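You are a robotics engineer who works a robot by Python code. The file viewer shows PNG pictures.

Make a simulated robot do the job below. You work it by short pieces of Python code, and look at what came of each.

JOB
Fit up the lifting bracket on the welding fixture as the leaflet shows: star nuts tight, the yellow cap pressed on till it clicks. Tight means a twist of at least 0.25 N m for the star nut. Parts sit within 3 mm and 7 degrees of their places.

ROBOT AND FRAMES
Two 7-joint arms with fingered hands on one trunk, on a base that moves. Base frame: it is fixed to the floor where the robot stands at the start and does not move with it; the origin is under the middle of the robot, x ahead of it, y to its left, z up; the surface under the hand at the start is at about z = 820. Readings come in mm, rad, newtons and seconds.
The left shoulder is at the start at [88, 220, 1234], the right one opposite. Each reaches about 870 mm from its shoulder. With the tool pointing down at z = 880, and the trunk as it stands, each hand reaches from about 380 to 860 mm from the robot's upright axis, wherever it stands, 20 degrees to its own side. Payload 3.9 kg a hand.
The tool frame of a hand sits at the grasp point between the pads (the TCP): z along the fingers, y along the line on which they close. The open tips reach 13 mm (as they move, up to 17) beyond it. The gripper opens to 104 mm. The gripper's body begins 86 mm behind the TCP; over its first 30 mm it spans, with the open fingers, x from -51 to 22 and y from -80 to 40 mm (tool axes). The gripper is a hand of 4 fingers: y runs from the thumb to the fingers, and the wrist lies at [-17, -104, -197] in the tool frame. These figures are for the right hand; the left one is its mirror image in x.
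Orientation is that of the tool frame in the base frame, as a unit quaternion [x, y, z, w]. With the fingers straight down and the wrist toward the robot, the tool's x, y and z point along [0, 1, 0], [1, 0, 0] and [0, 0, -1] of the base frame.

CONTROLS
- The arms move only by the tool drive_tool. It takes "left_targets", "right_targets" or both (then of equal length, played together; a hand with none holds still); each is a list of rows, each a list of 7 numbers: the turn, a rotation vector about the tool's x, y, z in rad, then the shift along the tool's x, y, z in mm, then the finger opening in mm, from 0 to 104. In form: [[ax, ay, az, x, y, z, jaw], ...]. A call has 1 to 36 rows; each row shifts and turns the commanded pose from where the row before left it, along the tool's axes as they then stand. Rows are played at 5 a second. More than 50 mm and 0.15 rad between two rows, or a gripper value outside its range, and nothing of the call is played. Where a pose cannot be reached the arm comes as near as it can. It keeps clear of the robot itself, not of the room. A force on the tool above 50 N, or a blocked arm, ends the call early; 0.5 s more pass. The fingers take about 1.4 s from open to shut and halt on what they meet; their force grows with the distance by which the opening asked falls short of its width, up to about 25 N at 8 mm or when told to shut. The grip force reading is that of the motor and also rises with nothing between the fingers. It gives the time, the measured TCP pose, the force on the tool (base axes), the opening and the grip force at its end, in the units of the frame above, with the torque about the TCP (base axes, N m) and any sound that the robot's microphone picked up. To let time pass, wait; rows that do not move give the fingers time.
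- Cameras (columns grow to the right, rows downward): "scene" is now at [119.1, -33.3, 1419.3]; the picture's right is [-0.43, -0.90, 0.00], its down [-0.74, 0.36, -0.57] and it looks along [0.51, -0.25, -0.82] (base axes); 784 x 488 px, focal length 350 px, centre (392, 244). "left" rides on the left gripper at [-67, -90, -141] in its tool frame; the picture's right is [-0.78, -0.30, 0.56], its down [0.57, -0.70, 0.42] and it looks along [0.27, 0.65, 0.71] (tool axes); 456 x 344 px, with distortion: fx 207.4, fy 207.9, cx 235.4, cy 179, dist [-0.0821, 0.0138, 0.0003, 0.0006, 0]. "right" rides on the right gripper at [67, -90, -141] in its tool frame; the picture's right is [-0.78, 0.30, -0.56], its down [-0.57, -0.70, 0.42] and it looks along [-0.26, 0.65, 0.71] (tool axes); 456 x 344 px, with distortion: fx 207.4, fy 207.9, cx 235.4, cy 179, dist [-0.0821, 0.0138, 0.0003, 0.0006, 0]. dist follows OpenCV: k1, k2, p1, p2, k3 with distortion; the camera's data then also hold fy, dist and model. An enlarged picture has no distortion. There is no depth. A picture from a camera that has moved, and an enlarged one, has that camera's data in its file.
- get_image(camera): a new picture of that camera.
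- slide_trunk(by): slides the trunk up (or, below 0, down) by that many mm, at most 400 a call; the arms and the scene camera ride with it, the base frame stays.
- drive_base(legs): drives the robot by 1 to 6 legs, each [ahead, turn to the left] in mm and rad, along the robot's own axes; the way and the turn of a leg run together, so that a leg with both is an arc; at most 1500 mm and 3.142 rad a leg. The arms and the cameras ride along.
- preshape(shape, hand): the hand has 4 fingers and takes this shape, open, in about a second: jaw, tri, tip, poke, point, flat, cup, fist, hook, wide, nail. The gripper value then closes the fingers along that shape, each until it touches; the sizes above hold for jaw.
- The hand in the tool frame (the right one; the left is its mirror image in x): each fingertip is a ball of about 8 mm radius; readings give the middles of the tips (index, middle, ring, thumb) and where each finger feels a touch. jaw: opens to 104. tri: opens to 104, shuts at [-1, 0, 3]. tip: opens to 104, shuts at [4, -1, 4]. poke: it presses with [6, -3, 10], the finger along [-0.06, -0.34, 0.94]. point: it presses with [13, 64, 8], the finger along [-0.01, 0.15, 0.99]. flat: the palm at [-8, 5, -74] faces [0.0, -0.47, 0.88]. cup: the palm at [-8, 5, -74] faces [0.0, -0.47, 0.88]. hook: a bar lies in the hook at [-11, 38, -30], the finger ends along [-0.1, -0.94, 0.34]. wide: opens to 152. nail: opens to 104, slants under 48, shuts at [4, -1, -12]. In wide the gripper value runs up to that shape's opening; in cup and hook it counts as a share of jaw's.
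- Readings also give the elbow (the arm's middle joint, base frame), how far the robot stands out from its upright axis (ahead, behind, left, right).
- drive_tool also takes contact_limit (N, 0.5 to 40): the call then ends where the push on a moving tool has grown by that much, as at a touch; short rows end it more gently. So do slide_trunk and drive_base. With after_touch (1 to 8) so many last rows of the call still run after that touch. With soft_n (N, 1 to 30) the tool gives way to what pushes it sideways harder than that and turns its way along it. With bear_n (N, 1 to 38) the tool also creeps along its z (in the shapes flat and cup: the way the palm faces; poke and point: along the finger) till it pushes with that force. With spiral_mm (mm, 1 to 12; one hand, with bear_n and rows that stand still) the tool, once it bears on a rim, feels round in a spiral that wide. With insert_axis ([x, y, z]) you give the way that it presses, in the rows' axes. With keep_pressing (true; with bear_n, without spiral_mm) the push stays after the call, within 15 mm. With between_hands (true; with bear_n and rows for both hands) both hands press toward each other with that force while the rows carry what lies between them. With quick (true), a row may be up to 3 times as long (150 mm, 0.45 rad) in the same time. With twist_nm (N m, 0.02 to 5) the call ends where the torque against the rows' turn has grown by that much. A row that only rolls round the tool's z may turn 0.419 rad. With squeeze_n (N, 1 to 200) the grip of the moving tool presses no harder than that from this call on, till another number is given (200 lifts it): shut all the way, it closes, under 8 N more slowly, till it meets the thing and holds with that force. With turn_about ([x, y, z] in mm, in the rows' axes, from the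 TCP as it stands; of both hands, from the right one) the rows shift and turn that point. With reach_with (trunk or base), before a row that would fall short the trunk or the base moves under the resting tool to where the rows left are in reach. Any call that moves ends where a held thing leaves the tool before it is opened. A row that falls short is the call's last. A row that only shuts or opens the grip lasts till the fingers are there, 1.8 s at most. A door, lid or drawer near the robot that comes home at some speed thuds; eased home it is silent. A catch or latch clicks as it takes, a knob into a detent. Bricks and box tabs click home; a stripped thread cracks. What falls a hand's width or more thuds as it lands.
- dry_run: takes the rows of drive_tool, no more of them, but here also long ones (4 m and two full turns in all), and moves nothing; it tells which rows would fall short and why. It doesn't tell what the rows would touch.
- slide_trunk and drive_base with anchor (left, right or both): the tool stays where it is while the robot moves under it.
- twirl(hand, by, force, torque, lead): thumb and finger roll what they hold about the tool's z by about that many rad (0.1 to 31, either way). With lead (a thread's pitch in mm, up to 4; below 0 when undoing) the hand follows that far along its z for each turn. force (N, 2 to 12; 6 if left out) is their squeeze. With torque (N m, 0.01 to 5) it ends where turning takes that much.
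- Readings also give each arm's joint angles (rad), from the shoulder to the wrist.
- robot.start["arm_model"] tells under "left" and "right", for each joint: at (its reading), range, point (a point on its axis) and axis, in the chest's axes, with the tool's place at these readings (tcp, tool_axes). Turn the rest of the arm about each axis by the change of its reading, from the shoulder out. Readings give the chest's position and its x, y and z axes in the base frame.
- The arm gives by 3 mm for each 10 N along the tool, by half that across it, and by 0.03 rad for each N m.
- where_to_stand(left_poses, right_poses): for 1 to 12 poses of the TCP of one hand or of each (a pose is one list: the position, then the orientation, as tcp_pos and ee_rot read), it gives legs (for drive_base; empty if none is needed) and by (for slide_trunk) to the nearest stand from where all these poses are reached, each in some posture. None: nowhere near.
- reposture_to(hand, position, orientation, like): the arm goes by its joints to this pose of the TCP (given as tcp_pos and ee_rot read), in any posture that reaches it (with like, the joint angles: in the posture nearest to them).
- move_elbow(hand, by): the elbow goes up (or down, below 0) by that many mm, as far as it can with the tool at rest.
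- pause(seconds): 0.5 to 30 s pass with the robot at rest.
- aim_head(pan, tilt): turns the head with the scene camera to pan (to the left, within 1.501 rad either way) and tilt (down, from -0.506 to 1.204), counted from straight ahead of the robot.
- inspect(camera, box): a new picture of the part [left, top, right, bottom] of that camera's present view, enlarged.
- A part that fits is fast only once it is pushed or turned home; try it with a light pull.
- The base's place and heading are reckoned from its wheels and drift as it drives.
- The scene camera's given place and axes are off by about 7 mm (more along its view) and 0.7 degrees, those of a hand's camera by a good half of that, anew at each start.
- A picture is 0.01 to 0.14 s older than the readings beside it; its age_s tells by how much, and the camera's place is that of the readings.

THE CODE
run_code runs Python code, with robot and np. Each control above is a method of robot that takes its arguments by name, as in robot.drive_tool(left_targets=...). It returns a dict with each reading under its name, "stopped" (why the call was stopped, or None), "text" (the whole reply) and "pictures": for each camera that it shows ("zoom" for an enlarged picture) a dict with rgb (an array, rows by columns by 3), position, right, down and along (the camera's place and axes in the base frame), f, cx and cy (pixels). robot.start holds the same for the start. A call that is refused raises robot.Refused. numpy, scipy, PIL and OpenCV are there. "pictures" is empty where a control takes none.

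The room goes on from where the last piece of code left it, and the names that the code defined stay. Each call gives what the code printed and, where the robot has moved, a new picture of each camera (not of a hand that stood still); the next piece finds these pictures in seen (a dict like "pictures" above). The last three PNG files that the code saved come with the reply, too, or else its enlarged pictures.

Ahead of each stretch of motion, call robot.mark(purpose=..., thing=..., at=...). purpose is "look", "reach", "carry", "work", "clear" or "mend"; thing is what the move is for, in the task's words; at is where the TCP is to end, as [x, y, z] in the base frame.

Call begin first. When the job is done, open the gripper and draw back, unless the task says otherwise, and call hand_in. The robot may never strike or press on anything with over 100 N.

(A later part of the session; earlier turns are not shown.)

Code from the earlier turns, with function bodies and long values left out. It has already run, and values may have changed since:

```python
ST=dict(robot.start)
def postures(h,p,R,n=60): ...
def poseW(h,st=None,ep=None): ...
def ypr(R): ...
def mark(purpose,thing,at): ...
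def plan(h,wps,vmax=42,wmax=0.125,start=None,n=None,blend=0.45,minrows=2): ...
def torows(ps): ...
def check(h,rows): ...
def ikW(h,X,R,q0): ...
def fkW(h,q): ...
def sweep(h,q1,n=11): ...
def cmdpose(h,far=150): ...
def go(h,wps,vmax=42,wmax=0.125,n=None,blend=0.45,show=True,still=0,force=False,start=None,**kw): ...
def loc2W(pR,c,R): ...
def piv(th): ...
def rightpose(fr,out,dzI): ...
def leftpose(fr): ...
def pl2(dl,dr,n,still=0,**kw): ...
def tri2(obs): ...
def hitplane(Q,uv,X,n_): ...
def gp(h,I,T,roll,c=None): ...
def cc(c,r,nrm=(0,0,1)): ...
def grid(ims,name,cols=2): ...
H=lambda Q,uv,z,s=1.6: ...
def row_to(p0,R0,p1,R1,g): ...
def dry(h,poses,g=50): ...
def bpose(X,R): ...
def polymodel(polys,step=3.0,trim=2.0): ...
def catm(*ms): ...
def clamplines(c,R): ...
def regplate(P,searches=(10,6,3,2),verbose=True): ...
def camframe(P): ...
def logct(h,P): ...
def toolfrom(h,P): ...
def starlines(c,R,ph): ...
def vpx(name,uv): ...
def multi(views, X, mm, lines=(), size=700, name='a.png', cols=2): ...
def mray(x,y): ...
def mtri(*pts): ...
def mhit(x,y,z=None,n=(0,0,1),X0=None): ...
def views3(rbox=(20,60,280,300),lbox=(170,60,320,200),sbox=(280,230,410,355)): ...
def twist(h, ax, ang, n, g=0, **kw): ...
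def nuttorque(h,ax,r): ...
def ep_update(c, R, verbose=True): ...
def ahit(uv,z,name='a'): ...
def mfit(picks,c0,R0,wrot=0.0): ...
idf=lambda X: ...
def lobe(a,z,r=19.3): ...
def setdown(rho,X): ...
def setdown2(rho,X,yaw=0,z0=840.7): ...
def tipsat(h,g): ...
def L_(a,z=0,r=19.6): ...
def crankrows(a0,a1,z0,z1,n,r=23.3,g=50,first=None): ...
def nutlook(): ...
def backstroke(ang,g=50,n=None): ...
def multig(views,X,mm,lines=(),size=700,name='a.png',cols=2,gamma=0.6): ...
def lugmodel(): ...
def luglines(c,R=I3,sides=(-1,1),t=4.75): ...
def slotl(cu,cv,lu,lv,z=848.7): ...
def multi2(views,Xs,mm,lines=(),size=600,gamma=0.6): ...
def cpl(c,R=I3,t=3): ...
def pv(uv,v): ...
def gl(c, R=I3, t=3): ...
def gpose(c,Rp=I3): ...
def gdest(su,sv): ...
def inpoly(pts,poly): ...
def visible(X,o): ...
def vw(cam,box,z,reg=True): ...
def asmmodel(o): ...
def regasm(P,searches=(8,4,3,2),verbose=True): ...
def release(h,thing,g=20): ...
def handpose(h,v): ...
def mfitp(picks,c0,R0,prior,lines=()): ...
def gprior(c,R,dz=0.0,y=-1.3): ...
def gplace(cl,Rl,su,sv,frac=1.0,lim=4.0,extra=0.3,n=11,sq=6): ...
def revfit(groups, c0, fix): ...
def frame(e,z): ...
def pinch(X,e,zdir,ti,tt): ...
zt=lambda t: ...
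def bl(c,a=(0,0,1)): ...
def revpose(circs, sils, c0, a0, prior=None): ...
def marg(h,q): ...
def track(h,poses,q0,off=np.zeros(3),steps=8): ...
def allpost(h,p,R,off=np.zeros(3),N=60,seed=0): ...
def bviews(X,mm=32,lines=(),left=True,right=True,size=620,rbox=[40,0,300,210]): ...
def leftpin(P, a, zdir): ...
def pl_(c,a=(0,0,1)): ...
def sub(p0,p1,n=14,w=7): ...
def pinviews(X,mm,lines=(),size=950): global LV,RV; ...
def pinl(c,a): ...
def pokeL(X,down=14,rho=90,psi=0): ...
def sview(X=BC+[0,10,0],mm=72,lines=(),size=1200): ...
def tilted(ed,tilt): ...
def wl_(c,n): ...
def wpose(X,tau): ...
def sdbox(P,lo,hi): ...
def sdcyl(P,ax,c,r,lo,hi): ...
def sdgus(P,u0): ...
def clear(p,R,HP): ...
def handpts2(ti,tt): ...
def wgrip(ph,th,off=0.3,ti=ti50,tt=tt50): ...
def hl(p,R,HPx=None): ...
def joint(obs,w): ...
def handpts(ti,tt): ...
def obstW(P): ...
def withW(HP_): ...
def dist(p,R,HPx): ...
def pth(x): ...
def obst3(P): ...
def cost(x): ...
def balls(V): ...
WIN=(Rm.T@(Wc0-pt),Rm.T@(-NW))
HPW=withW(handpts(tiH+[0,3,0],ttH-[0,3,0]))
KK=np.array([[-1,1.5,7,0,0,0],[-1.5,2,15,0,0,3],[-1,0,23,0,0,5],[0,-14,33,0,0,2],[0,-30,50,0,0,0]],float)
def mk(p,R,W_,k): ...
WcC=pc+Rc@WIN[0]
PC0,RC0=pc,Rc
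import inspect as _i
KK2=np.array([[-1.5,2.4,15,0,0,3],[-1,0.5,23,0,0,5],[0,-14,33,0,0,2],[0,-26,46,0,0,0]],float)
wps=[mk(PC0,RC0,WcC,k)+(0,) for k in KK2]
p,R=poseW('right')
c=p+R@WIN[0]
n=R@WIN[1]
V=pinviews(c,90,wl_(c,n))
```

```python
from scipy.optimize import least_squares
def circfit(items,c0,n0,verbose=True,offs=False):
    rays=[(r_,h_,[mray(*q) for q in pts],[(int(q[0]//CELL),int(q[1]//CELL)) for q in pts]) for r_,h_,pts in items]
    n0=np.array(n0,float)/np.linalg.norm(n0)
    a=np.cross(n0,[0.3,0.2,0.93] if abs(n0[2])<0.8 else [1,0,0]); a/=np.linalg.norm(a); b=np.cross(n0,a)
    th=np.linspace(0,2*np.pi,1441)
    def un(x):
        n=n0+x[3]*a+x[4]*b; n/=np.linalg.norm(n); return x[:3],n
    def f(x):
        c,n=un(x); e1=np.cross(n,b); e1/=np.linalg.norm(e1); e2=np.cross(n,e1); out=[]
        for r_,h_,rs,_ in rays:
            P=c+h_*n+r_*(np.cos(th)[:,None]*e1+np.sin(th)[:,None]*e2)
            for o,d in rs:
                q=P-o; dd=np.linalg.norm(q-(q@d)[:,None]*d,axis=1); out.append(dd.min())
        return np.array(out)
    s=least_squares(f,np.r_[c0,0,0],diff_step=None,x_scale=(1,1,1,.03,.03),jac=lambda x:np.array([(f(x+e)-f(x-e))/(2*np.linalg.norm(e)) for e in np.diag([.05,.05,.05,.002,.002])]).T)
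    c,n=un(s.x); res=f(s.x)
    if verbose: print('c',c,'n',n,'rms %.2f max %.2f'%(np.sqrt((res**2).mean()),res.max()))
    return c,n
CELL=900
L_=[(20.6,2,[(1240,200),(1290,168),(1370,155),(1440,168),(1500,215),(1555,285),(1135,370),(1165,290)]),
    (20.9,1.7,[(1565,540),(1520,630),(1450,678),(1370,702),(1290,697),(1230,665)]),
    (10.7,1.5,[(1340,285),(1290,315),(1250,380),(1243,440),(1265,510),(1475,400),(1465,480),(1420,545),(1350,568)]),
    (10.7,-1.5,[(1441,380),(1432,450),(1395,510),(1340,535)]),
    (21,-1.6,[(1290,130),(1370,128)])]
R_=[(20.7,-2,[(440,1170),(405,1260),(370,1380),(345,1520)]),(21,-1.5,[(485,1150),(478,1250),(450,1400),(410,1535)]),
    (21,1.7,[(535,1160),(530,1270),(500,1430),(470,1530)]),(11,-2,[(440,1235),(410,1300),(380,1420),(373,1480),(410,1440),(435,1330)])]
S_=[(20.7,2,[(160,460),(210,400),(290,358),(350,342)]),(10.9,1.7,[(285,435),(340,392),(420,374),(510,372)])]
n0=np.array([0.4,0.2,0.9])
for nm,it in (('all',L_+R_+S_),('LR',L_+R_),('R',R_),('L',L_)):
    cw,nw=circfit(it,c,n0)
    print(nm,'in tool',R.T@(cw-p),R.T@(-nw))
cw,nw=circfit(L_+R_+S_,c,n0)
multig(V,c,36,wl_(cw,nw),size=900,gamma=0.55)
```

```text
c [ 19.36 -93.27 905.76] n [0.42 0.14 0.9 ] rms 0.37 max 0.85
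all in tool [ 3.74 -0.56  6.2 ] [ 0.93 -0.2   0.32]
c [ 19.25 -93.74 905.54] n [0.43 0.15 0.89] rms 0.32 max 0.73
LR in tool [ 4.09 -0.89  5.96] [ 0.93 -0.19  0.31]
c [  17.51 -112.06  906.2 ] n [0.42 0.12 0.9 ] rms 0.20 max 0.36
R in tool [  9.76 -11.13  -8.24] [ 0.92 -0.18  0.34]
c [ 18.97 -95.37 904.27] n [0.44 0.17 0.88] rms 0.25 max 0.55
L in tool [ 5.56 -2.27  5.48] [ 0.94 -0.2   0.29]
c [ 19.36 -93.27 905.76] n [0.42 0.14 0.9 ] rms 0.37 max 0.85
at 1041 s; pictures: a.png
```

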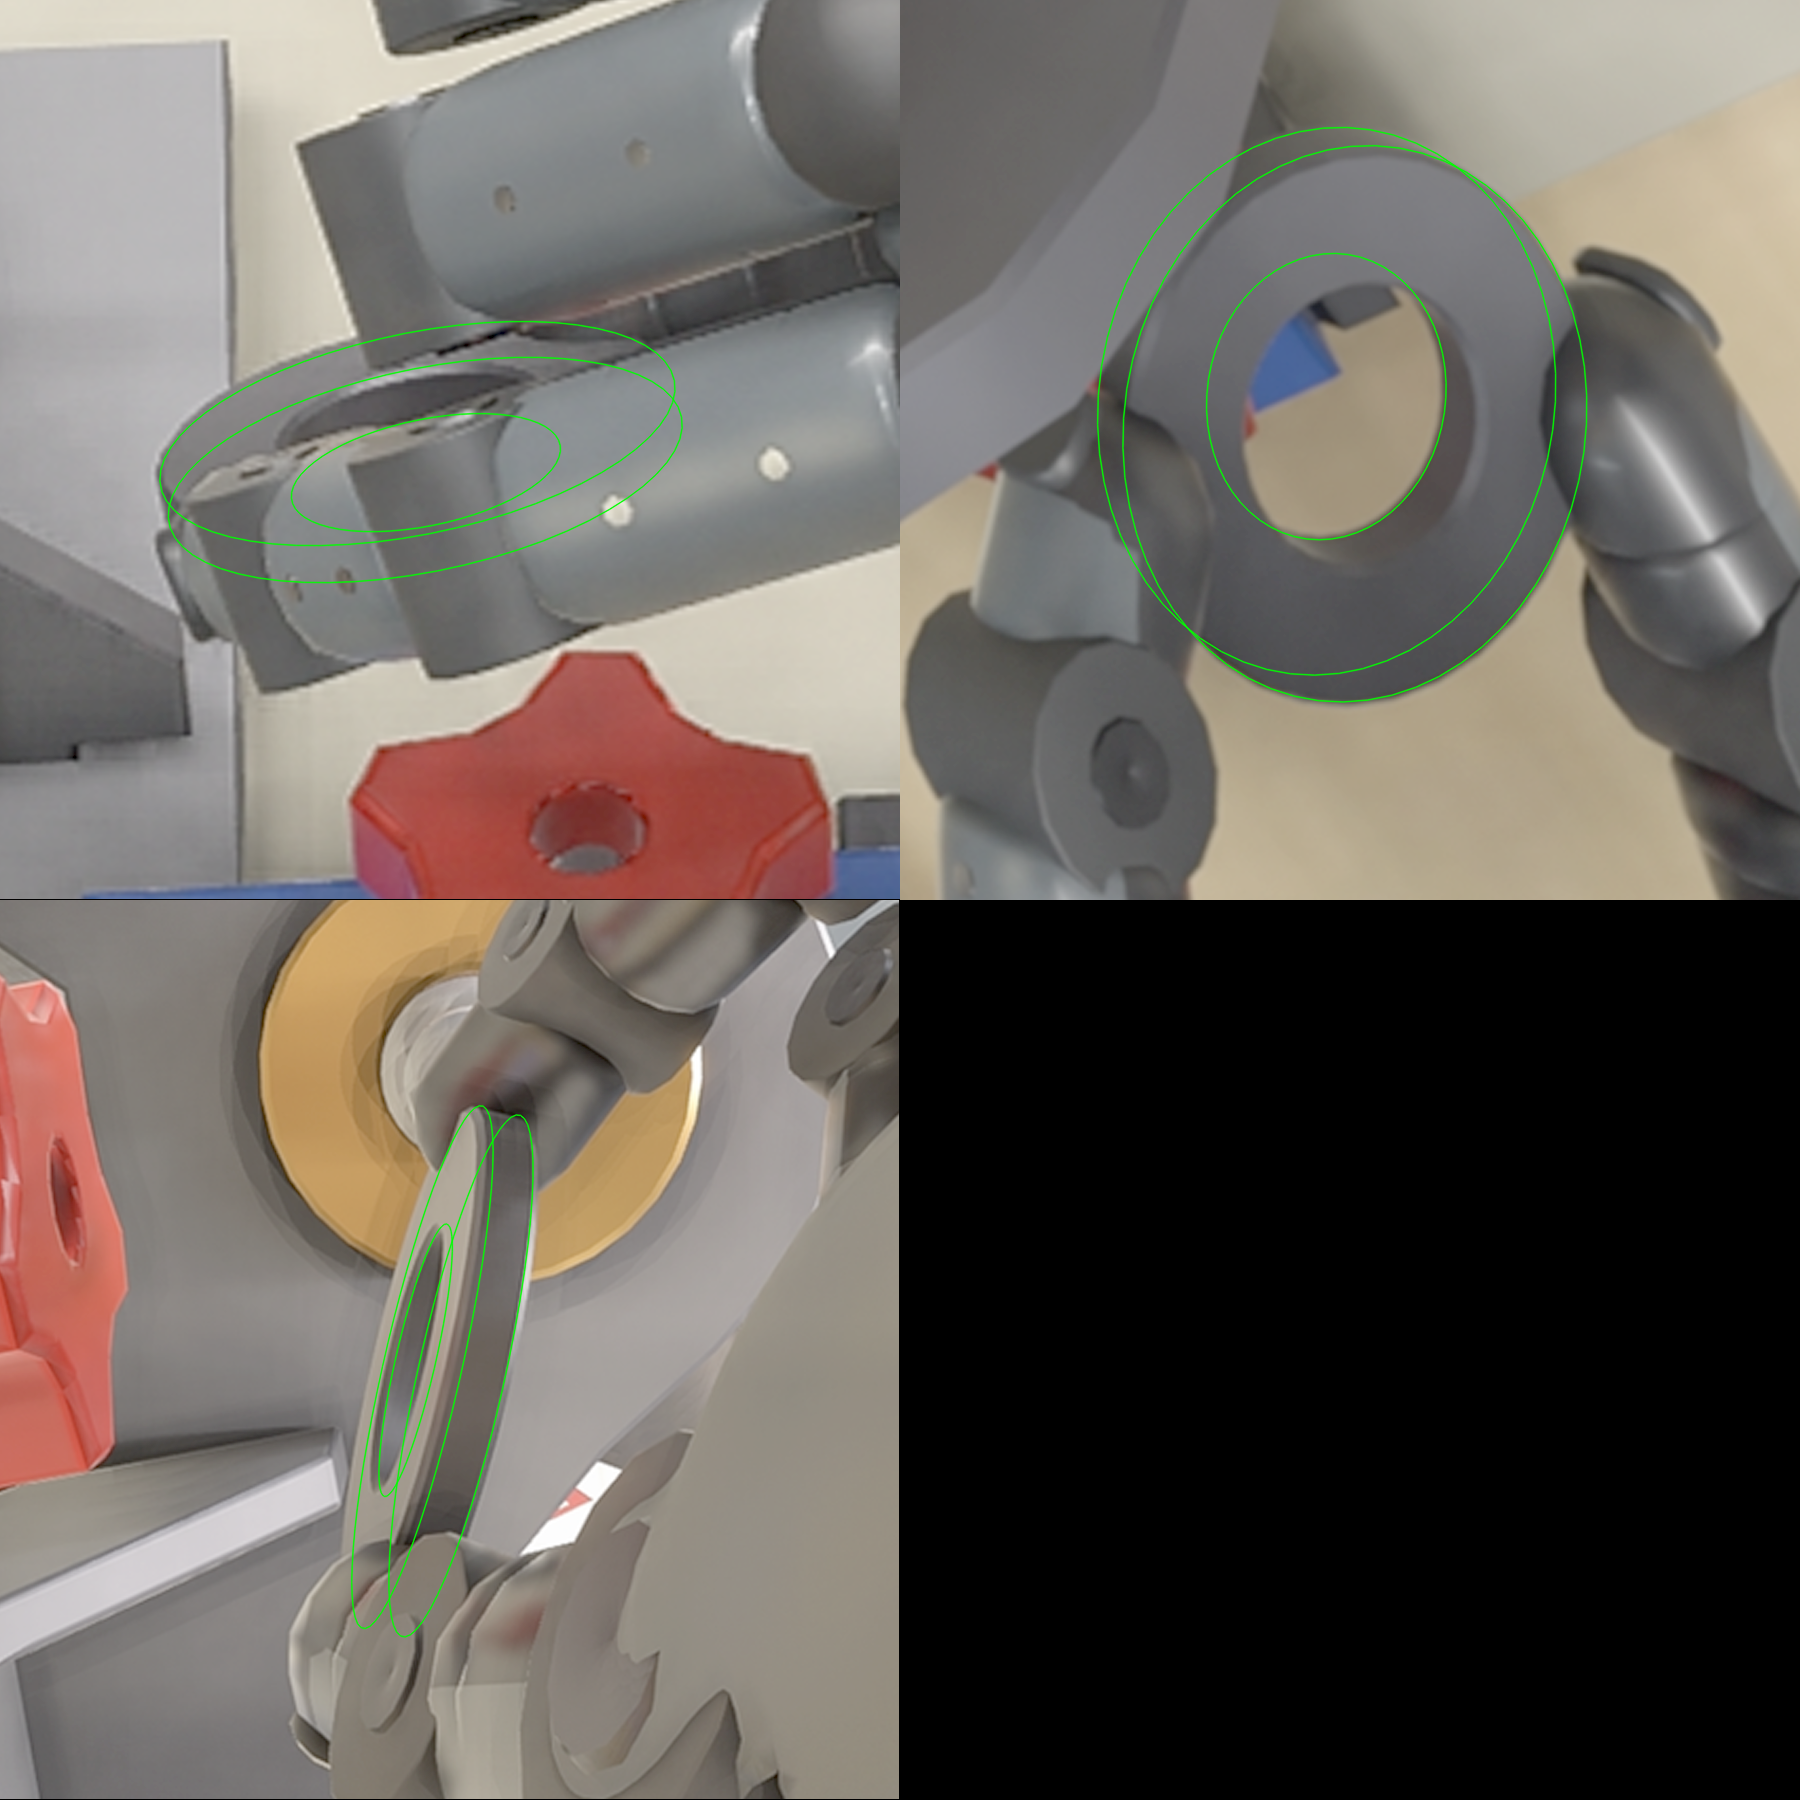

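```python
from scipy.spatial.transform import Rotation as Rot, Slerp
cw,nw=circfit(L_+R_+S_,c,n0)
p,R=poseW('right'); pc,Rc=cmdpose('right')
print(p,pc)
WIN=(np.array([4.0,-0.8,6.0]),np.array([0.93,-0.195,0.315])/np.linalg.norm([0.93,-0.195,0.315]))
HP=handpts([8.6,21.5,3.5],[1.1,-23.2,3.3]); HPW=withW(HP)
def wpose(X,lean=0,roll=0):
    n=WIN[1]; e=np.array([7.5,44.7,0.2]); e=e-(e@n)*n; e/=np.linalg.norm(e)
    A=np.c_[n,e,np.cross(n,e)]
    B=np.c_[[0,1,0],[1,0,0],[0,0,-1.]]
    Rw=Rot.from_rotvec([-np.radians(lean),0,0]).as_matrix()@Rot.from_rotvec([0,np.radians(roll),0]).as_matrix()@B@A.T
    return np.array(X,float)-Rw@WIN[0],Rw
pl,Rl=poseW('left'); print('left cam',pl+Rl@[-67,-90,-141],'left wrist',pl+Rl@[17,-104,-197])
for lean in (0,8):
  for roll in (-20,0,20):
    for v in (-62,-41):
        p_,R_2=wpose((0.1,v,912.2),lean,roll)
        print(lean,roll,v,np.round(ypr(R_2),1),'cam',np.round(p_+R_2@[67,-90,-141]),clear(p_,R_2,HP)[:5])
p_,R_2=wpose((0.1,-62,912.2),0,0); print(R_2, np.degrees(Rot.from_matrix(R_2@R.T).magnitude()))
print((wpose((0,0,0),8)[1]@WIN[1]))
```

```text
c [ 19.36 -93.27 905.76] n [0.42 0.14 0.9 ] rms 0.37 max 0.85
[ 19.72 -96.4  912.3 ] [ 20.1  -97.16 911.9 ]
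left cam [  50.92  116.81 1075.37] left wrist [ -36.38  148.99 1116.97]
0 -20 -62 [ -5.   21.2 -18.1] cam [-128.  -32. 1039.] [(9.1, 'stub', 'thb'), (15.0, 'sh', 'thb'), (17.7, 'flange', 'thb'), (23.7, 'gN', 'thb'), (24.5, 'lug', 'tI')]
0 -20 -41 [ -5.   21.2 -18.1] cam [-128.  -11. 1039.] [(-3.3, 'flange', 'thb'), (3.5, 'lug', 'tI'), (4.6, 'sh', 'thb'), (7.6, 'stub', 'thb'), (12.4, 'lug2', 'tN')]
0 0 -62 [-12.1  18.1   2.9] cam [ -77.  -32. 1076.] [(9.1, 'stub', 'thb'), (15.0, 'sh', 'thb'), (17.7, 'flange', 'thb'), (24.5, 'lug', 'tI'), (27.8, 'gN', 'tN')]
0 0 -41 [-12.1  18.1   2.9] cam [ -77.  -11. 1076.] [(-3.3, 'flange', 'thb'), (3.5, 'lug', 'tI'), (4.6, 'sh', 'thb'), (7.6, 'stub', 'thb'), (18.3, 'lug2', 'tN')]
0 20 -62 [-17.6  13.   23. ] cam [ -17.  -32. 1092.] [(9.1, 'stub', 'thb'), (15.0, 'sh', 'thb'), (17.7, 'flange', 'thb'), (24.5, 'gF', 'idx'), (24.5, 'lug', 'tI')]
0 20 -41 [-17.6  13.   23. ] cam [ -17.  -11. 1092.] [(-3.3, 'flange', 'thb'), (3.5, 'lug', 'tI'), (4.6, 'sh', 'thb'), (7.6, 'stub', 'thb'), (14.2, 'lug2', 'iN')]
8 -20 -62 [ -4.8  13.2 -18.8] cam [-128.  -15. 1034.] [(9.4, 'stub', 'thb'), (15.4, 'sh', 'idx'), (17.3, 'flange', 'iD'), (23.9, 'lug', 'tI'), (24.1, 'gN', 'thb')]
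8 -20 -41 [ -4.8  13.2 -18.8] cam [-128.    6. 1034.] [(-3.1, 'flange', 'idx'), (2.9, 'lug', 'tI'), (4.7, 'sh', 'thb'), (7.7, 'stub', 'thb'), (13.7, 'lug2', 'tN')]
8 0 -62 [-11.7  10.3   1.2] cam [ -77.  -10. 1070.] [(8.9, 'stub', 'thb'), (14.6, 'sh', 'thb'), (16.2, 'flange', 'tI'), (22.1, 'lug', 'tI'), (28.1, 'gN', 'tN')]
8 0 -41 [-11.7  10.3   1.2] cam [ -77.   11. 1070.] [(-3.8, 'flange', 'thb'), (1.1, 'lug', 'tI'), (4.6, 'sh', 'thb'), (7.6, 'stub', 'thb'), (18.4, 'lug2', 'tN')]
8 20 -62 [-17.2   5.3  20.5] cam [ -17.   -8. 1086.] [(8.5, 'stub', 'thb'), (13.7, 'sh', 'thb'), (15.1, 'flange', 'tI'), (20.5, 'lug', 'tI'), (25.1, 'gF', 'idx')]
8 20 -41 [-17.2   5.3  20.5] cam [ -17.   13. 1086.] [(-4.9, 'flange', 'thb'), (-0.5, 'lug', 'tI'), (4.5, 'sh', 'thb'), (7.5, 'stub', 'thb'), (15.2, 'lug2', 'idx')]
[[ 0.2   0.98  0.02]
 [ 0.93 -0.19  0.31]
 [ 0.31 -0.05 -0.95]] 140.83020902234338
[-0.    0.99 -0.14]
at 1041 s; pictures: scene
```

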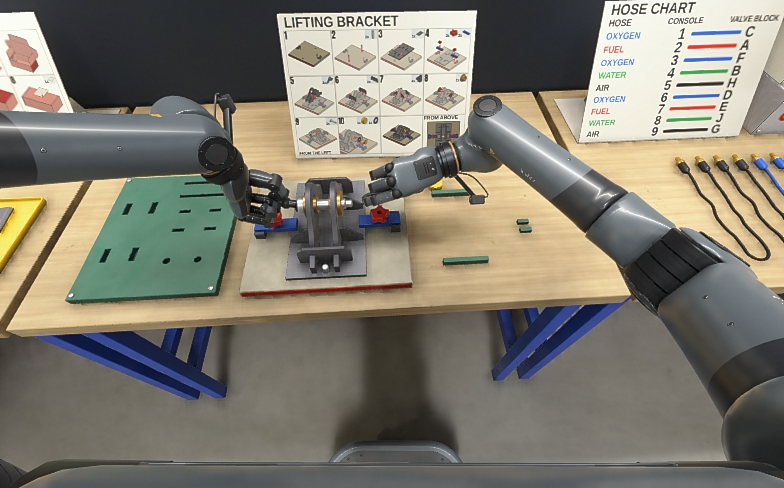

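```python
def turnpath(roll,lean,vend,N=12,lift=14):
    pc,Rc=cmdpose('right'); X0=pc+Rc@WIN[0]
    X1=np.array([0.1,vend,912.2])+np.array([0,-0.5,-1.0])
    p1,R1=wpose(X1,lean,roll)
    sl=Slerp([0,1],Rot.from_matrix([Rc,R1])); out=[]
    for s in np.linspace(0,1,N+1)[1:]:
        Rs=sl(s).as_matrix(); X=X0+(X1-X0)*np.array([s,s**3,s])+np.array([0,0,lift*np.sin(np.pi*s)])
        out.append((X-Rs@WIN[0],Rs))
    return out
for roll in (10,20):
    TP=turnpath(roll,3,-64)
    print(roll,np.degrees(Rot.from_matrix(TP[-1][1]@Rc.T).magnitude()))
    for p_,R_2 in TP: print(np.round(p_),np.round(ypr(R_2)),'cam',np.round(p_+R_2@[67,-90,-141]),clear(p_,R_2,HPW)[:3])
    print(dry('right',TP+[wpose((0.1,-41,912.2),6,roll)],g=0))
    try:
        tr=track('right',TP,np.array(ST['right_joint angles'])); print(np.round(tr,2) if not isinstance(tr,tuple) else tr)
    except Exception as e: print(e)
```

```text
10 146.8293961163851
[ 19. -97. 916.] [ 99. -35. -37.] cam [ -43. -266.  926.] [(15.9, 'nut', 'thb'), (17.5, 'stub', 'iN'), (29.8, 'sh', 'iN')]
[ 18. -97. 920.] [ 89. -27. -37.] cam [ -71. -253.  940.] [(16.0, 'stub', 'iN'), (16.7, 'nut', 'thb'), (27.8, 'sh', 'iN')]
[ 16. -97. 923.] [ 80. -20. -37.] cam [ -94. -236.  956.] [(16.9, 'stub', 'idx'), (18.3, 'nut', 'tN'), (27.2, 'sh', 'iN')]
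[ 15. -97. 925.] [ 70. -13. -35.] cam [-112. -215.  973.] [(18.2, 'stub', 'idx'), (20.3, 'nut', 'tN'), (27.3, 'sh', 'idx')]
[ 13. -96. 927.] [ 61.  -7. -32.] cam [-125. -191.  992.] [(19.6, 'stub', 'idx'), (22.3, 'nut', 'W'), (27.9, 'sh', 'idx')]
[ 12. -95. 928.] [ 51.  -1. -27.] cam [-132. -166. 1011.] [(20.7, 'stub', 'idx'), (22.2, 'nut', 'W'), (28.3, 'sh', 'idx')]
[ 10. -93. 928.] [ 41.   5. -22.] cam [-132. -139. 1029.] [(21.1, 'stub', 'idx'), (21.4, 'nut', 'W'), (28.4, 'sh', 'idx')]
[  8. -90. 927.] [ 31.   9. -17.] cam [-125. -113. 1045.] [(20.1, 'nut', 'W'), (20.6, 'stub', 'idx'), (27.8, 'sh', 'idx')]
[  7. -87. 925.] [ 20.  12. -10.] cam [-113.  -87. 1060.] [(18.2, 'nut', 'W'), (19.3, 'stub', 'idx'), (26.7, 'sh', 'idx')]
[  5. -82. 922.] [ 8. 14. -3.] cam [ -95.  -64. 1071.] [(17.2, 'stub', 'idx'), (17.5, 'nut', 'W'), (24.8, 'sh', 'idx')]
[  3. -77. 919.] [-3. 14.  5.] cam [ -73.  -43. 1079.] [(14.6, 'stub', 'idx'), (18.7, 'nut', 'W'), (22.2, 'sh', 'idx')]
[  1. -70. 916.] [-15.  13.  12.] cam [ -48.  -26. 1084.] [(8.7, 'stub', 'W'), (16.7, 'sh', 'thb'), (19.5, 'flange', 'tI')]
every row is in reach
setting an array element with a sequence. The requested array has an inhomogeneous shape after 2 dimensions. The detected shape was (11, 4) + inhomogeneous part.
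20 153.2568001449222
[ 19. -97. 916.] [100. -34. -36.] cam [ -44. -266.  929.] [(16.0, 'nut', 'thb'), (17.3, 'stub', 'iN'), (29.6, 'sh', 'iN')]
[ 18. -97. 920.] [ 90. -26. -36.] cam [ -71. -252.  946.] [(15.8, 'stub', 'iN'), (17.0, 'nut', 'thb'), (27.6, 'sh', 'iN')]
[ 16. -97. 923.] [ 80. -19. -34.] cam [ -93. -234.  965.] [(16.4, 'stub', 'idx'), (18.6, 'nut', 'tN'), (26.7, 'sh', 'idx')]
[ 15. -96. 926.] [ 71. -11. -31.] cam [-110. -212.  985.] [(17.5, 'stub', 'idx'), (21.1, 'nut', 'tN'), (26.7, 'sh', 'idx')]
[ 14. -96. 927.] [ 61.  -4. -27.] cam [-120. -187. 1006.] [(18.9, 'stub', 'idx'), (22.2, 'nut', 'W'), (27.1, 'sh', 'idx')]
[ 12. -94. 928.] [ 51.   1. -22.] cam [-123. -160. 1027.] [(19.9, 'stub', 'idx'), (21.8, 'nut', 'W'), (27.4, 'flange', 'iD')]
[ 11. -93. 928.] [ 41.   6. -16.] cam [-120. -133. 1045.] [(20.2, 'stub', 'idx'), (21.2, 'nut', 'W'), (27.3, 'flange', 'iD')]
[  9. -90. 927.] [30. 10. -9.] cam [-109. -107. 1062.] [(19.8, 'stub', 'idx'), (20.0, 'nut', 'W'), (27.1, 'sh', 'idx')]
[  7. -87. 925.] [18. 13. -1.] cam [ -93.  -82. 1074.] [(18.4, 'nut', 'W'), (18.6, 'stub', 'idx'), (26.1, 'sh', 'idx')]
[  5. -82. 922.] [ 6. 13.  6.] cam [ -71.  -60. 1084.] [(16.7, 'stub', 'idx'), (17.5, 'nut', 'W'), (24.4, 'sh', 'idx')]
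[  3. -77. 919.] [-6. 13. 14.] cam [ -45.  -41. 1089.] [(14.4, 'stub', 'idx'), (18.8, 'nut', 'W'), (22.1, 'sh', 'idx')]
[  2. -70. 916.] [-17.  10.  22.] cam [ -17.  -25. 1089.] [(8.8, 'stub', 'W'), (16.4, 'sh', 'thb'), (19.2, 'flange', 'tI')]
every row is in reach
setting an array element with a sequence. The requested array has an inhomogeneous shape after 2 dimensions. The detected shape was (11, 4) + inhomogeneous part.
at 1041 s; pictures: scene
```

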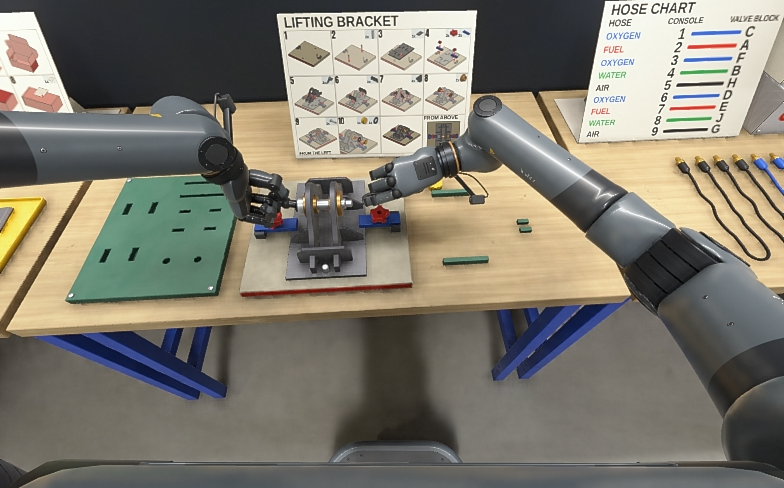

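```python
TP=turnpath(15,2,-63)
tr=track('right',TP,np.array(ST['right_joint angles']))
for t_ in tr: print([np.round(x,2) for x in t_])
print([ (j['range']) for j in robot.start['arm_model']['right']['joints']] if 'joints' in robot.start['arm_model']['right'] else robot.start['arm_model']['right'])
```

```text
Traceback (most recent call last):
  File "code377", line 3, in <module>
    for t_ in tr: print([np.round(x,2) for x in t_])
                         ~~~~~~~~^^^^^
numpy._core._exceptions._UFuncOutputCastingError: Cannot cast ufunc 'multiply' output from dtype('float64') to dtype('bool') with casting rule 'same_kind'
at 1041 s; pictures: scene
```

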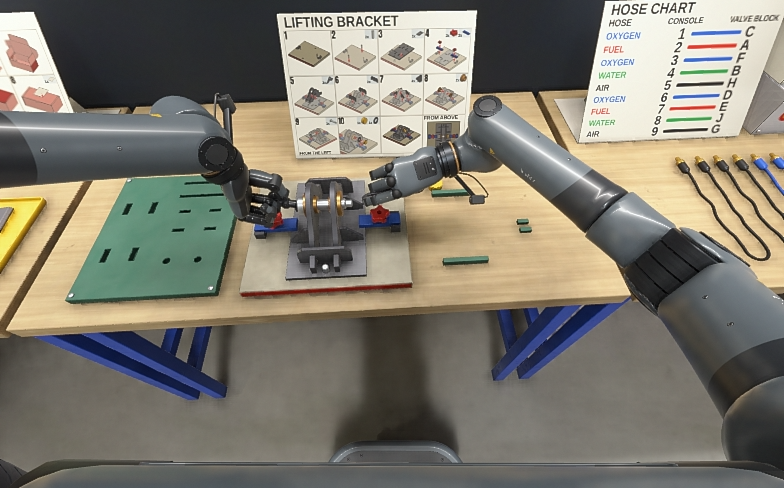

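```python
for t_ in tr: print(t_)
print(str(robot.start['arm_model']['right'])[:1500])
```

```text
(array([ 0.78,  0.71, -0.85,  1.53,  2.21, -0.75, -1.74]), True, np.float64(0.6202727566633905), np.float64(0.7508945779394621))
(array([ 0.83,  0.81, -0.97,  1.67,  2.15, -0.5 , -1.44]), True, np.float64(0.6547068181513915), np.float64(0.5010305737835302))
(array([ 1.04,  0.92, -1.28,  1.79,  2.05, -0.18, -1.02]), True, np.float64(0.7219751450428429), np.float64(0.18484658664021686))
(array([ 1.52,  0.91, -1.81,  1.84,  2.33,  0.16, -0.81]), True, np.float64(0.5333614313145656), np.float64(0.02085868324723003))
(array([ 1.76,  0.8 , -2.02,  1.84,  2.7 ,  0.29, -0.78]), True, np.float64(0.16465379345332698), np.float64(0.18721997215859437))
(array([ 2.02,  0.59, -2.27,  1.84,  2.83,  0.41, -0.42]), True, np.float64(0.029999999999999805), np.float64(0.2985473161284937))
(array([ 2.26,  0.23, -2.53,  1.83,  2.83,  0.49,  0.2 ]), True, np.float64(0.029999999999999805), np.float64(0.4260176636349308))
(array([ 2.29,  0.2 , -2.54,  1.77,  2.83,  0.31,  0.42]), False, np.float64(0.029999999999999805), np.float64(0.31210903199621776))
(array([ 2.32,  0.14, -2.54,  1.7 ,  2.83,  0.11,  0.66]), False, np.float64(0.029999999999999805), np.float64(0.11396434207617745))
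(array([ 2.35,  0.07, -2.54,  1.64,  2.83, -0.07,  0.92]), False, np.float64(0.029999999999999805), np.float64(0.0055190294140022855))
(array([ 2.35,  0.  , -2.54,  1.57,  2.83, -0.24,  1.15]), False, np.float64(0.029999999999999805), np.float64(0.09402514658102035))
{'at': [0.17558, 2.56005, -0.86237, 2.31588, 0.23038, 0.07086, 1.96053], 'range': [[-1.15192, 2.96706], [-0.40143, 2.56563], [-2.56563, 2.56563], [0.03491, 2.51327], [-2.86234, 2.86234], [-2.00713, 2.00713], [-3.00197, 3.00197]], 'point': [[69.8, -153.5, 0.1], [73.4, -222.9, 0.4], [63.7, -270.8, 72.1], [63.4, -400.4, 230.4], [143.7, -431.7, 157.3], [333.3, -423.4, 10.6], [366.4, -423.4, -33.3]], 'axis': [[0.0, -0.9553, 0.2956], [-0.9846, -0.0517, -0.1671], [-0.1113, -0.5522, 0.8263], [0.6599, 0.5806, 0.4769], [0.6216, -0.0653, -0.7806], [0.7388, 0.3799, 0.5566], [0.6016, 0.0002, -0.7988]], 'slides': [False, False, False, False, False, False, False], 'tcp': [437.7, -406.6, -185.9], 'tool_axes': [[-0.0002, 1.0, 0.0001], [1.0, 0.0002, -0.0002], [-0.0002, 0.0001, -1.0]]}
at 1041 s; pictures: none, as the robot has not moved
```

```python
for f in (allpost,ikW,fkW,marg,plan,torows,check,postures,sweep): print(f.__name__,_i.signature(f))
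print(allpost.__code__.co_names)
try:
    for nm,(p_,R_2) in (('start',cmdpose('right')),('mid',TP[5]),('end',TP[-1])):
        print(nm); a=allpost('right',p_,R_2); 
        if a is not None: print(a)
except Exception as e: print('E',e)
print(ST['right_elbow'])
```

```text
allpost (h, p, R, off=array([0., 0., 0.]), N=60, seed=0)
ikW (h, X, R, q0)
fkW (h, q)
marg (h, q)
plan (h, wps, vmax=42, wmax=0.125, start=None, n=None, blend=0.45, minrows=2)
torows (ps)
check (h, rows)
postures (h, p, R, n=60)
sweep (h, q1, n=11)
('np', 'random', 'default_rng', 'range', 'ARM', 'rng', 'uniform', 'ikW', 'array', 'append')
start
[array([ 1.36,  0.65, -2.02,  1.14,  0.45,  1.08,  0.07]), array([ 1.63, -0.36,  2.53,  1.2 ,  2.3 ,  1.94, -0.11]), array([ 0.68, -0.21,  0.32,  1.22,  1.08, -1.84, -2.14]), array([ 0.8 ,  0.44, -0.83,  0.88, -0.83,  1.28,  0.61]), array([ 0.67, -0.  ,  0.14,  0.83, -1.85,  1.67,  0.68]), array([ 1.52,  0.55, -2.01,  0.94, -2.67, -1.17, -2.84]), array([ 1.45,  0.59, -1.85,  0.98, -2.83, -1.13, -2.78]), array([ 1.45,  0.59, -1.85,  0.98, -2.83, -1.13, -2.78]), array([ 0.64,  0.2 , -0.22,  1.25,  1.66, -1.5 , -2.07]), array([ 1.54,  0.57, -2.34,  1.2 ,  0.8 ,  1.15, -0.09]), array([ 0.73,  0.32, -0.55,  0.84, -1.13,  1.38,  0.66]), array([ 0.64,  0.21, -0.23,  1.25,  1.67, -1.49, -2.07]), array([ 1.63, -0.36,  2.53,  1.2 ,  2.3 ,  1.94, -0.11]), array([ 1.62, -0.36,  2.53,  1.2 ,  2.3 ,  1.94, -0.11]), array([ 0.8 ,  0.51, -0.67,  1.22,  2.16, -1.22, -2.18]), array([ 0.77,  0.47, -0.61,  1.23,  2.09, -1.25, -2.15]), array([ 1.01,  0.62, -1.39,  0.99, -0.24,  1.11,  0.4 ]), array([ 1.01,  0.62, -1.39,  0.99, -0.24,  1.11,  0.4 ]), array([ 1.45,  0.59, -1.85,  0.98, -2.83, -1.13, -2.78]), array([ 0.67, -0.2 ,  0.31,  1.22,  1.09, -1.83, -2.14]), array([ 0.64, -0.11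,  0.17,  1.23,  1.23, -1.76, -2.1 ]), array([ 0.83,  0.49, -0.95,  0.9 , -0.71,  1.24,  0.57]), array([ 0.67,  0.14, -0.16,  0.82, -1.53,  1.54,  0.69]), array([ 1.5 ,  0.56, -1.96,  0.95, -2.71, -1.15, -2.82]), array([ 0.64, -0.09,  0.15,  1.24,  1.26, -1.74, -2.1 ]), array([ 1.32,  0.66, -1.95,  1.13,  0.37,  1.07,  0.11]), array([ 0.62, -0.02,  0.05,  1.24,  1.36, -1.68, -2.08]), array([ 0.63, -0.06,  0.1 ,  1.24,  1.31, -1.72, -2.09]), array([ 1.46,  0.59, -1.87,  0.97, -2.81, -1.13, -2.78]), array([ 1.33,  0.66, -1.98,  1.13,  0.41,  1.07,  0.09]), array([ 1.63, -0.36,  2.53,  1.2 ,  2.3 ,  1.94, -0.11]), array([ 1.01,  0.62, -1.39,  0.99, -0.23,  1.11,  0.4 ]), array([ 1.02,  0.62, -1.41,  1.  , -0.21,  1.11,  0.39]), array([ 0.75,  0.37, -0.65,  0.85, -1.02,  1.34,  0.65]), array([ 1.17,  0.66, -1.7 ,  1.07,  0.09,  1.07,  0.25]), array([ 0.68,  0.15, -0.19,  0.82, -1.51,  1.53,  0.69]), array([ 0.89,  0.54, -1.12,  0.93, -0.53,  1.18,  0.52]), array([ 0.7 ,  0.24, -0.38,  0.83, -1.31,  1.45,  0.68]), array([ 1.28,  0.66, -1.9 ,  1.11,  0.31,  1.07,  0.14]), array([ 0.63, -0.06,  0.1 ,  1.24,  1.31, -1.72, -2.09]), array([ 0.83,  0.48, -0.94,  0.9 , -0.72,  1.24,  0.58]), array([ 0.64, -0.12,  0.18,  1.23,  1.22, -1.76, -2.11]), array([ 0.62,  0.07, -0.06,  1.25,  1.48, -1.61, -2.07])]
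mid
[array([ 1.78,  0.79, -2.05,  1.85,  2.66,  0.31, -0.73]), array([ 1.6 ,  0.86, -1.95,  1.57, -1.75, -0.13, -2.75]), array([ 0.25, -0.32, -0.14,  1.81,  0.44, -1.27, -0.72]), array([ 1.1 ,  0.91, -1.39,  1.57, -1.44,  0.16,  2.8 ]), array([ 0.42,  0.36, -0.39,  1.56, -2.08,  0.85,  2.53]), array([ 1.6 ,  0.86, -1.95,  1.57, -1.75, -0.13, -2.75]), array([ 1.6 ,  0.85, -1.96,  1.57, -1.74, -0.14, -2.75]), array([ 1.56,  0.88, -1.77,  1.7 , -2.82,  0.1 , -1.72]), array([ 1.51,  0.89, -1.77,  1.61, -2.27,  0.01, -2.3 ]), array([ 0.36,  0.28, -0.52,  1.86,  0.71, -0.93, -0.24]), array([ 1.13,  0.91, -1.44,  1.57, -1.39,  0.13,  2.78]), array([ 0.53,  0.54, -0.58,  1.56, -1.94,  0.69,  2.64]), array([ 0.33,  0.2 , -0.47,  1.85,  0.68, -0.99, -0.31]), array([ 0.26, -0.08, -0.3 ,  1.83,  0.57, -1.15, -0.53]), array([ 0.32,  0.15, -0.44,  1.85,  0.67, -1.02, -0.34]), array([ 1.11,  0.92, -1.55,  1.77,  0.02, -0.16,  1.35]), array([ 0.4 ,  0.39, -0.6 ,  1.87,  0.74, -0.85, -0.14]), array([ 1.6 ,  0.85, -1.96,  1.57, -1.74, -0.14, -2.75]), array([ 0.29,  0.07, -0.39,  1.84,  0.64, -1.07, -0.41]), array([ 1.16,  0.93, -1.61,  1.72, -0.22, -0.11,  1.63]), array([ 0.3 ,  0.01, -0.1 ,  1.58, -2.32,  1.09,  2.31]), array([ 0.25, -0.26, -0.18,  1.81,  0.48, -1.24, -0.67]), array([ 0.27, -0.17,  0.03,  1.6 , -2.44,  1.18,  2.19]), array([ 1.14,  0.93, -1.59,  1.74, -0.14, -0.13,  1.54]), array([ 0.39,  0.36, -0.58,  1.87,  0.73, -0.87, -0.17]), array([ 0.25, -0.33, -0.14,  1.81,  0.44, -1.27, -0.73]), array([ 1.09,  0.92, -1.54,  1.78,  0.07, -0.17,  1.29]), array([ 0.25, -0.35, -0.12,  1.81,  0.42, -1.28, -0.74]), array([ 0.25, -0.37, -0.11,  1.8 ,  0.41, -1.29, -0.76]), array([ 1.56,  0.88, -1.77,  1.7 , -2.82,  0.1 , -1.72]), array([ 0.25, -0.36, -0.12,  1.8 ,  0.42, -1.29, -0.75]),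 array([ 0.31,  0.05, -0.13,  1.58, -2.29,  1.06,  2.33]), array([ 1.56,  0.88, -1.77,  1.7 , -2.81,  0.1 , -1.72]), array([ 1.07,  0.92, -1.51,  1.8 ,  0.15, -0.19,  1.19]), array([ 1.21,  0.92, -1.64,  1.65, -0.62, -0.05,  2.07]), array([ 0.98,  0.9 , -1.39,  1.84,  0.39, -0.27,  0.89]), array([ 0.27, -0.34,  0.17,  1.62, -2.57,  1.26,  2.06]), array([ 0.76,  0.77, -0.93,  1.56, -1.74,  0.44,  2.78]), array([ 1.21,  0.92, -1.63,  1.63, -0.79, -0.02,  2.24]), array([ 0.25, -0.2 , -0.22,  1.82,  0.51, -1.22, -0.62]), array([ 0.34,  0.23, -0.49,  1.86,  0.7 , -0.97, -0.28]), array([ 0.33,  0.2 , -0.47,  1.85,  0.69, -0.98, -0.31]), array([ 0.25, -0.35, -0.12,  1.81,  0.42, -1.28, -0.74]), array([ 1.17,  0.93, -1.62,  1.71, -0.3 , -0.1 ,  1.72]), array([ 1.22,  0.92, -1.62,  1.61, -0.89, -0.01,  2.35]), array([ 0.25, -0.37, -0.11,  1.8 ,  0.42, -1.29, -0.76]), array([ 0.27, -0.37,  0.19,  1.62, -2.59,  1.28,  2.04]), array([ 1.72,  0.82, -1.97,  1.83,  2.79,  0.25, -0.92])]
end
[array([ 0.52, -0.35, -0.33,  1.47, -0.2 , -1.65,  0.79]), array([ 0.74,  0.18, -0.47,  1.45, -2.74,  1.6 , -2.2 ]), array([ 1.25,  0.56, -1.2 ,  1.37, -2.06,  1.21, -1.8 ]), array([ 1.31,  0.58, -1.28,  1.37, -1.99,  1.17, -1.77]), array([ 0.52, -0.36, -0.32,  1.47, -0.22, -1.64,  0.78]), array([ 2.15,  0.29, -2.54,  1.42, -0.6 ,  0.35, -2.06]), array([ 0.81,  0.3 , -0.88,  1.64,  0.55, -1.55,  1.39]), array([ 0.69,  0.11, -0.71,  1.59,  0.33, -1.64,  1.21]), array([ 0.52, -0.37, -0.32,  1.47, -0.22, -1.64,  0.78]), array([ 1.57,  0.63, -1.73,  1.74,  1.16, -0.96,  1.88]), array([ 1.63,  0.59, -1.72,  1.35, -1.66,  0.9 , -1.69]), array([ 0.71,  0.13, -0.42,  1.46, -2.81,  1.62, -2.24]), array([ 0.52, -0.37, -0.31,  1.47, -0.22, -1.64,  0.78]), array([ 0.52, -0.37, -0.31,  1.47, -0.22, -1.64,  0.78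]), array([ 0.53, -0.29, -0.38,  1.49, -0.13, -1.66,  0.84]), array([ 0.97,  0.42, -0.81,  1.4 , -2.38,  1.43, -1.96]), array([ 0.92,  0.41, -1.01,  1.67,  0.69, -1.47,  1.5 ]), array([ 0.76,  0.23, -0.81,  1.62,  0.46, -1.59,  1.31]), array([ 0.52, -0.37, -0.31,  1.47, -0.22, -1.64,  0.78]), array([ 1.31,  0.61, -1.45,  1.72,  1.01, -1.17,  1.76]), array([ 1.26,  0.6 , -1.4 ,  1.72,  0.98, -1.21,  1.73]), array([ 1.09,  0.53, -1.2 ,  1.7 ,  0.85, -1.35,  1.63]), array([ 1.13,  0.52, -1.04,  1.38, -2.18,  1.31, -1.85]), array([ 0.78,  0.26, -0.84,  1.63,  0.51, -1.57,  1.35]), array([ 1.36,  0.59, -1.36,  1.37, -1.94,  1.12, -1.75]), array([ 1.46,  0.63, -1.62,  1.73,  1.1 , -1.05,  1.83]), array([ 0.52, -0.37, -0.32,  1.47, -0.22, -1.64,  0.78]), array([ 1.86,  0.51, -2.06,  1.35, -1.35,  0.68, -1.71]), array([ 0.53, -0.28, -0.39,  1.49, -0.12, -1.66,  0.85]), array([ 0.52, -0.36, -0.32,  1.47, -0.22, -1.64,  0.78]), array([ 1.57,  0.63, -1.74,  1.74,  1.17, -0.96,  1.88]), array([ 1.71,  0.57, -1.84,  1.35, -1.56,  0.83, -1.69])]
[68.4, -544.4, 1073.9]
at 1041 s; pictures: scene
```

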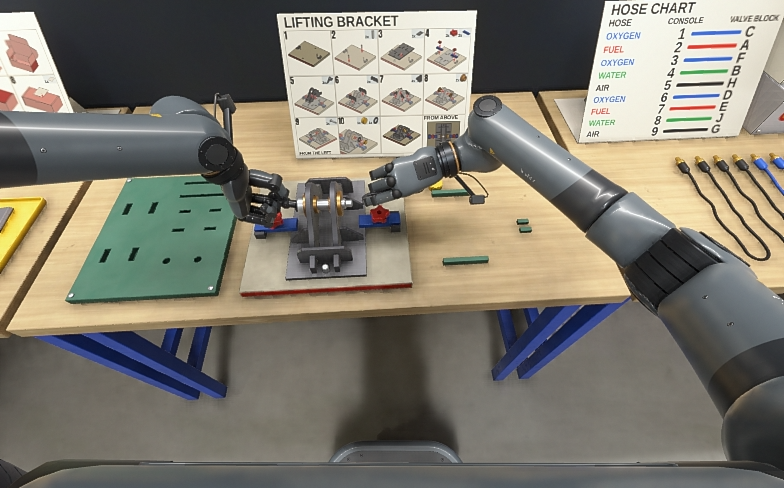

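```python
q0=np.array(ST['right_joint angles']); 
print(fkW('right',q0), cmdpose('right'))
pe,Re=TP[-1]
q1=ikW('right',pe,Re,np.array([0.92,0.41,-1.01,1.67,0.69,-1.47,1.5])); print(q1)
q1=q1[0] if isinstance(q1,tuple) else q1
pc,Rc=cmdpose('right'); X0=pc+Rc@WIN[0]; X1=pe+Re@WIN[0]
R00=fkW('right',q0)[1]; R11=fkW('right',q1)[1]
def jpath(N=14,lift=14):
    out=[]
    for s in np.linspace(0,1,N+1)[1:]:
        Rs=fkW('right',q0+(q1-q0)*s)[1]
        cor=Slerp([0,1],Rot.from_matrix([Rc@R00.T,Re@R11.T]))(s).as_matrix(); Rs=cor@Rs
        X=X0+(X1-X0)*np.array([s,s**3,s])+np.array([0,0,lift*np.sin(np.pi*s)])
        out.append((X-Rs@WIN[0],Rs))
    return out
JP=jpath(); tot=0; Rp=Rc
tr=track('right',[(pc,Rc)]+JP,q0)
for (p_,R_2),t_ in zip(JP,tr):
    tot+=np.degrees(Rot.from_matrix(R_2@Rp.T).magnitude()); Rp=R_2
    print(np.round(p_),np.round(ypr(R_2)),round(tot),'cam',np.round(p_+R_2@[67,-90,-141]),clear(p_,R_2,HPW)[:2],t_[0],t_[1])
print(dry('right',JP,g=0))
```

```text
(array([ 19.35, -96.22, 910.83]), array([[-0.7 , -0.64,  0.31],
       [-0.27,  0.64,  0.72],
       [-0.66,  0.42, -0.62]]), array([[-509.52, -262.1 , 1217.  ],
       [-498.14, -330.33, 1223.62],
       [-437.34, -370.32, 1176.36],
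       [-276.05, -441.79, 1072.75],
       [-170.06, -406.2 , 1056.31],
       [  37.47, -300.36,  999.14],
       [  29.76, -247.53,  986.  ]])) (array([ 20.1 , -97.16, 911.9 ]), array([[-0.7 , -0.64,  0.31],
       [-0.26,  0.64,  0.72],
       [-0.67,  0.42, -0.62]]))
(array([ 0.92,  0.41, -1.01,  1.67,  0.69, -1.47,  1.5 ]), True)
[ 20. -96. 916.] [112. -29. -30.] 13 cam [ -12. -270.  950.] [(17.4, 'nut', 'thb'), (19.3, 'stub', 'iN')] [ 0.95  0.55 -0.83  1.18  2.23 -1.2  -1.96] True
[ 20. -95. 919.] [111. -17. -26.] 26 cam [ -11. -261.  983.] [(17.5, 'stub', 'idx'), (19.3, 'nut', 'tN')] [ 1.04  0.53 -0.91  1.14  2.2  -1.22 -1.72] True
[ 19. -94. 921.] [108.  -6. -21.] 39 cam [ -11. -246. 1014.] [(15.5, 'stub', 'idx'), (19.0, 'nut', 'W')] [ 1.13  0.51 -0.99  1.1   2.17 -1.23 -1.48] True
[ 19. -93. 924.] [103.   4. -15.] 52 cam [ -11. -226. 1042.] [(13.5, 'stub', 'idx'), (18.7, 'nut', 'W')] [ 1.2   0.49 -1.07  1.07  2.14 -1.23 -1.24] True
[ 18. -93. 925.] [95. 12. -7.] 65 cam [ -12. -203. 1064.] [(11.4, 'stub', 'idx'), (19.0, 'nut', 'W')] [ 1.27  0.47 -1.15  1.06  2.1  -1.22 -1.  ] True
[ 17. -92. 926.] [85. 17.  1.] 77 cam [ -13. -177. 1082.] [(9.6, 'stub', 'idx'), (19.6, 'sh', 'idx')] [ 1.33  0.46 -1.23  1.06  2.06 -1.2  -0.75] True
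[ 16. -91. 926.] [72. 20.  9.] 90 cam [ -14. -151. 1093.] [(8.3, 'stub', 'idx'), (15.3, 'flange', 'iD')] [ 1.38  0.46 -1.31  1.09  2.02 -1.17 -0.49] True
[ 15. -89. 926.] [59. 20. 17.] 103 cam [ -16. -125. 1100.] [(7.9, 'stub', 'idx'), (13.0, 'flange', 'iD')] [ 1.43  0.48 -1.39  1.15  1.97 -1.12 -0.22] True
[ 13. -88. 925.] [46. 18. 22.] 115 cam [ -18. -100. 1103.] [(8.5, 'stub', 'idx'), (13.2, 'flange', 'iD')] [ 1.48  0.5  -1.47  1.22  1.91 -1.07  0.08] True
[ 11. -86. 924.] [33. 15. 25.] 128 cam [ -19.  -78. 1102.] [(9.8, 'stub', 'idx'), (15.1, 'flange', 'iD')] [ 1.53  0.53 -1.56  1.32  1.84 -1.    0.39] True
[  9. -83. 923.] [21. 12. 26.] 141 cam [ -21.  -60. 1099.] [(11.2, 'stub', 'idx'), (18.1, 'nut', 'W')] [ 1.58  0.55 -1.65  1.43  1.74 -0.94  0.73] True
[  7. -79. 921.] [ 8. 10. 24.] 154 cam [ -23.  -46. 1095.] [(12.2, 'stub', 'idx'), (18.0, 'nut', 'W')] [ 1.63  0.58 -1.74  1.54  1.61 -0.88  1.11] True
[  4. -75. 918.] [-4. 10. 21.] 167 cam [ -27.  -35. 1091.] [(12.3, 'stub', 'idx'), (19.5, 'sh', 'idx')] [ 1.67  0.6  -1.81  1.64  1.44 -0.85  1.51] True
[  1. -69. 916.] [-16.  13.  17.] 181 cam [ -32.  -28. 1088.] [(8.1, 'stub', 'W'), (15.8, 'sh', 'thb')] [ 1.68  0.61 -1.85  1.74  1.23 -0.87  1.92] True
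every row is in reach
at 1041 s; pictures: scene
```

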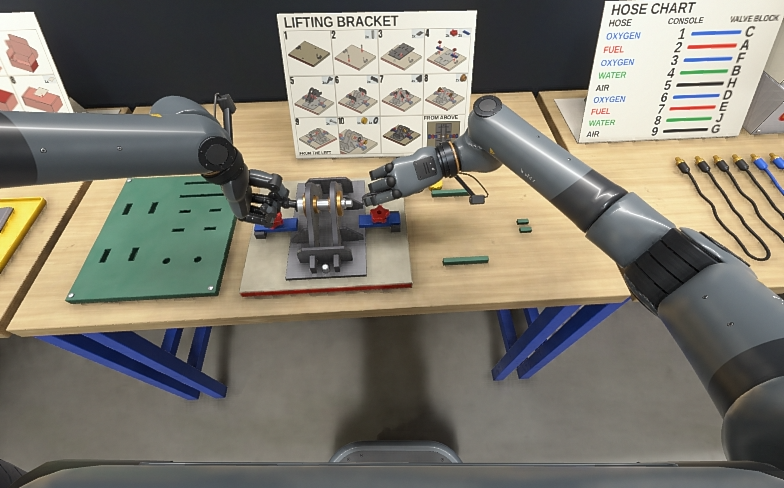

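```python
JP2=[(p_+np.array([0,-7*np.sin(np.pi*(i+1)/len(JP)),0]),R_2) for i,(p_,R_2) in enumerate(JP)]
mark('carry','washer',JP2[-1][0])
r=go('right',[w+(0,) for w in JP2],vmax=30,wmax=0.13)
p,R=poseW('right'); c=p+R@WIN[0]; n=R@WIN[1]; print(c,n)
V=pinviews(np.array([0,-55,915.]),50,wl_(c,n)+pinl(np.array([0.1,47,912.2]),np.array([0,-1.,0])),size=900)
```

```text
t 1046.6 stopped: None
right W [ -0.38 -68.87 916.7 ] yaw/tilt [-16.28  12.36  17.54] F [-0.6  -0.12 -0.4 ] T [-0.02  0.02  0.  ] gap 31.3 grip 3.7
   tips [[8.6, 21.5, 3.5], [-11.1, -3.5, -51.9], [-30.8, -6.0, -60.0], [1.1, -23.2, 3.3]] q [1.693, 0.614, -1.855, 1.747, 1.237, -0.866, 1.923]
   >> left_touch: [[-6.1, -3.9, 9.4], -, -, -]
   >> right_touch: [[8.1, 19.5, 3.5], -, -, [0.1, -19.5, 2.7]]
   >> right joints allow a turn about the tool's z of: [1.571, -0.873]
   >> stops so far: 1, the hardest at 76 N
[ -1.42 -63.28 912.2 ] [-0.    1.   -0.04]
n 368 inl 0.95 c [  1.35   0.19 847.19] ypr [ 0.22 -0.12  0.21]
n 238 inl 0.89 c [  1.22  -1.32 846.92] ypr [ 0.3  -0.62 -0.02]
n 311 inl 0.92 c [  0.41  -0.88 847.93] ypr [-0.28 -0.18 -0.13]
at 1047 s; pictures: scene, right, a.png
```

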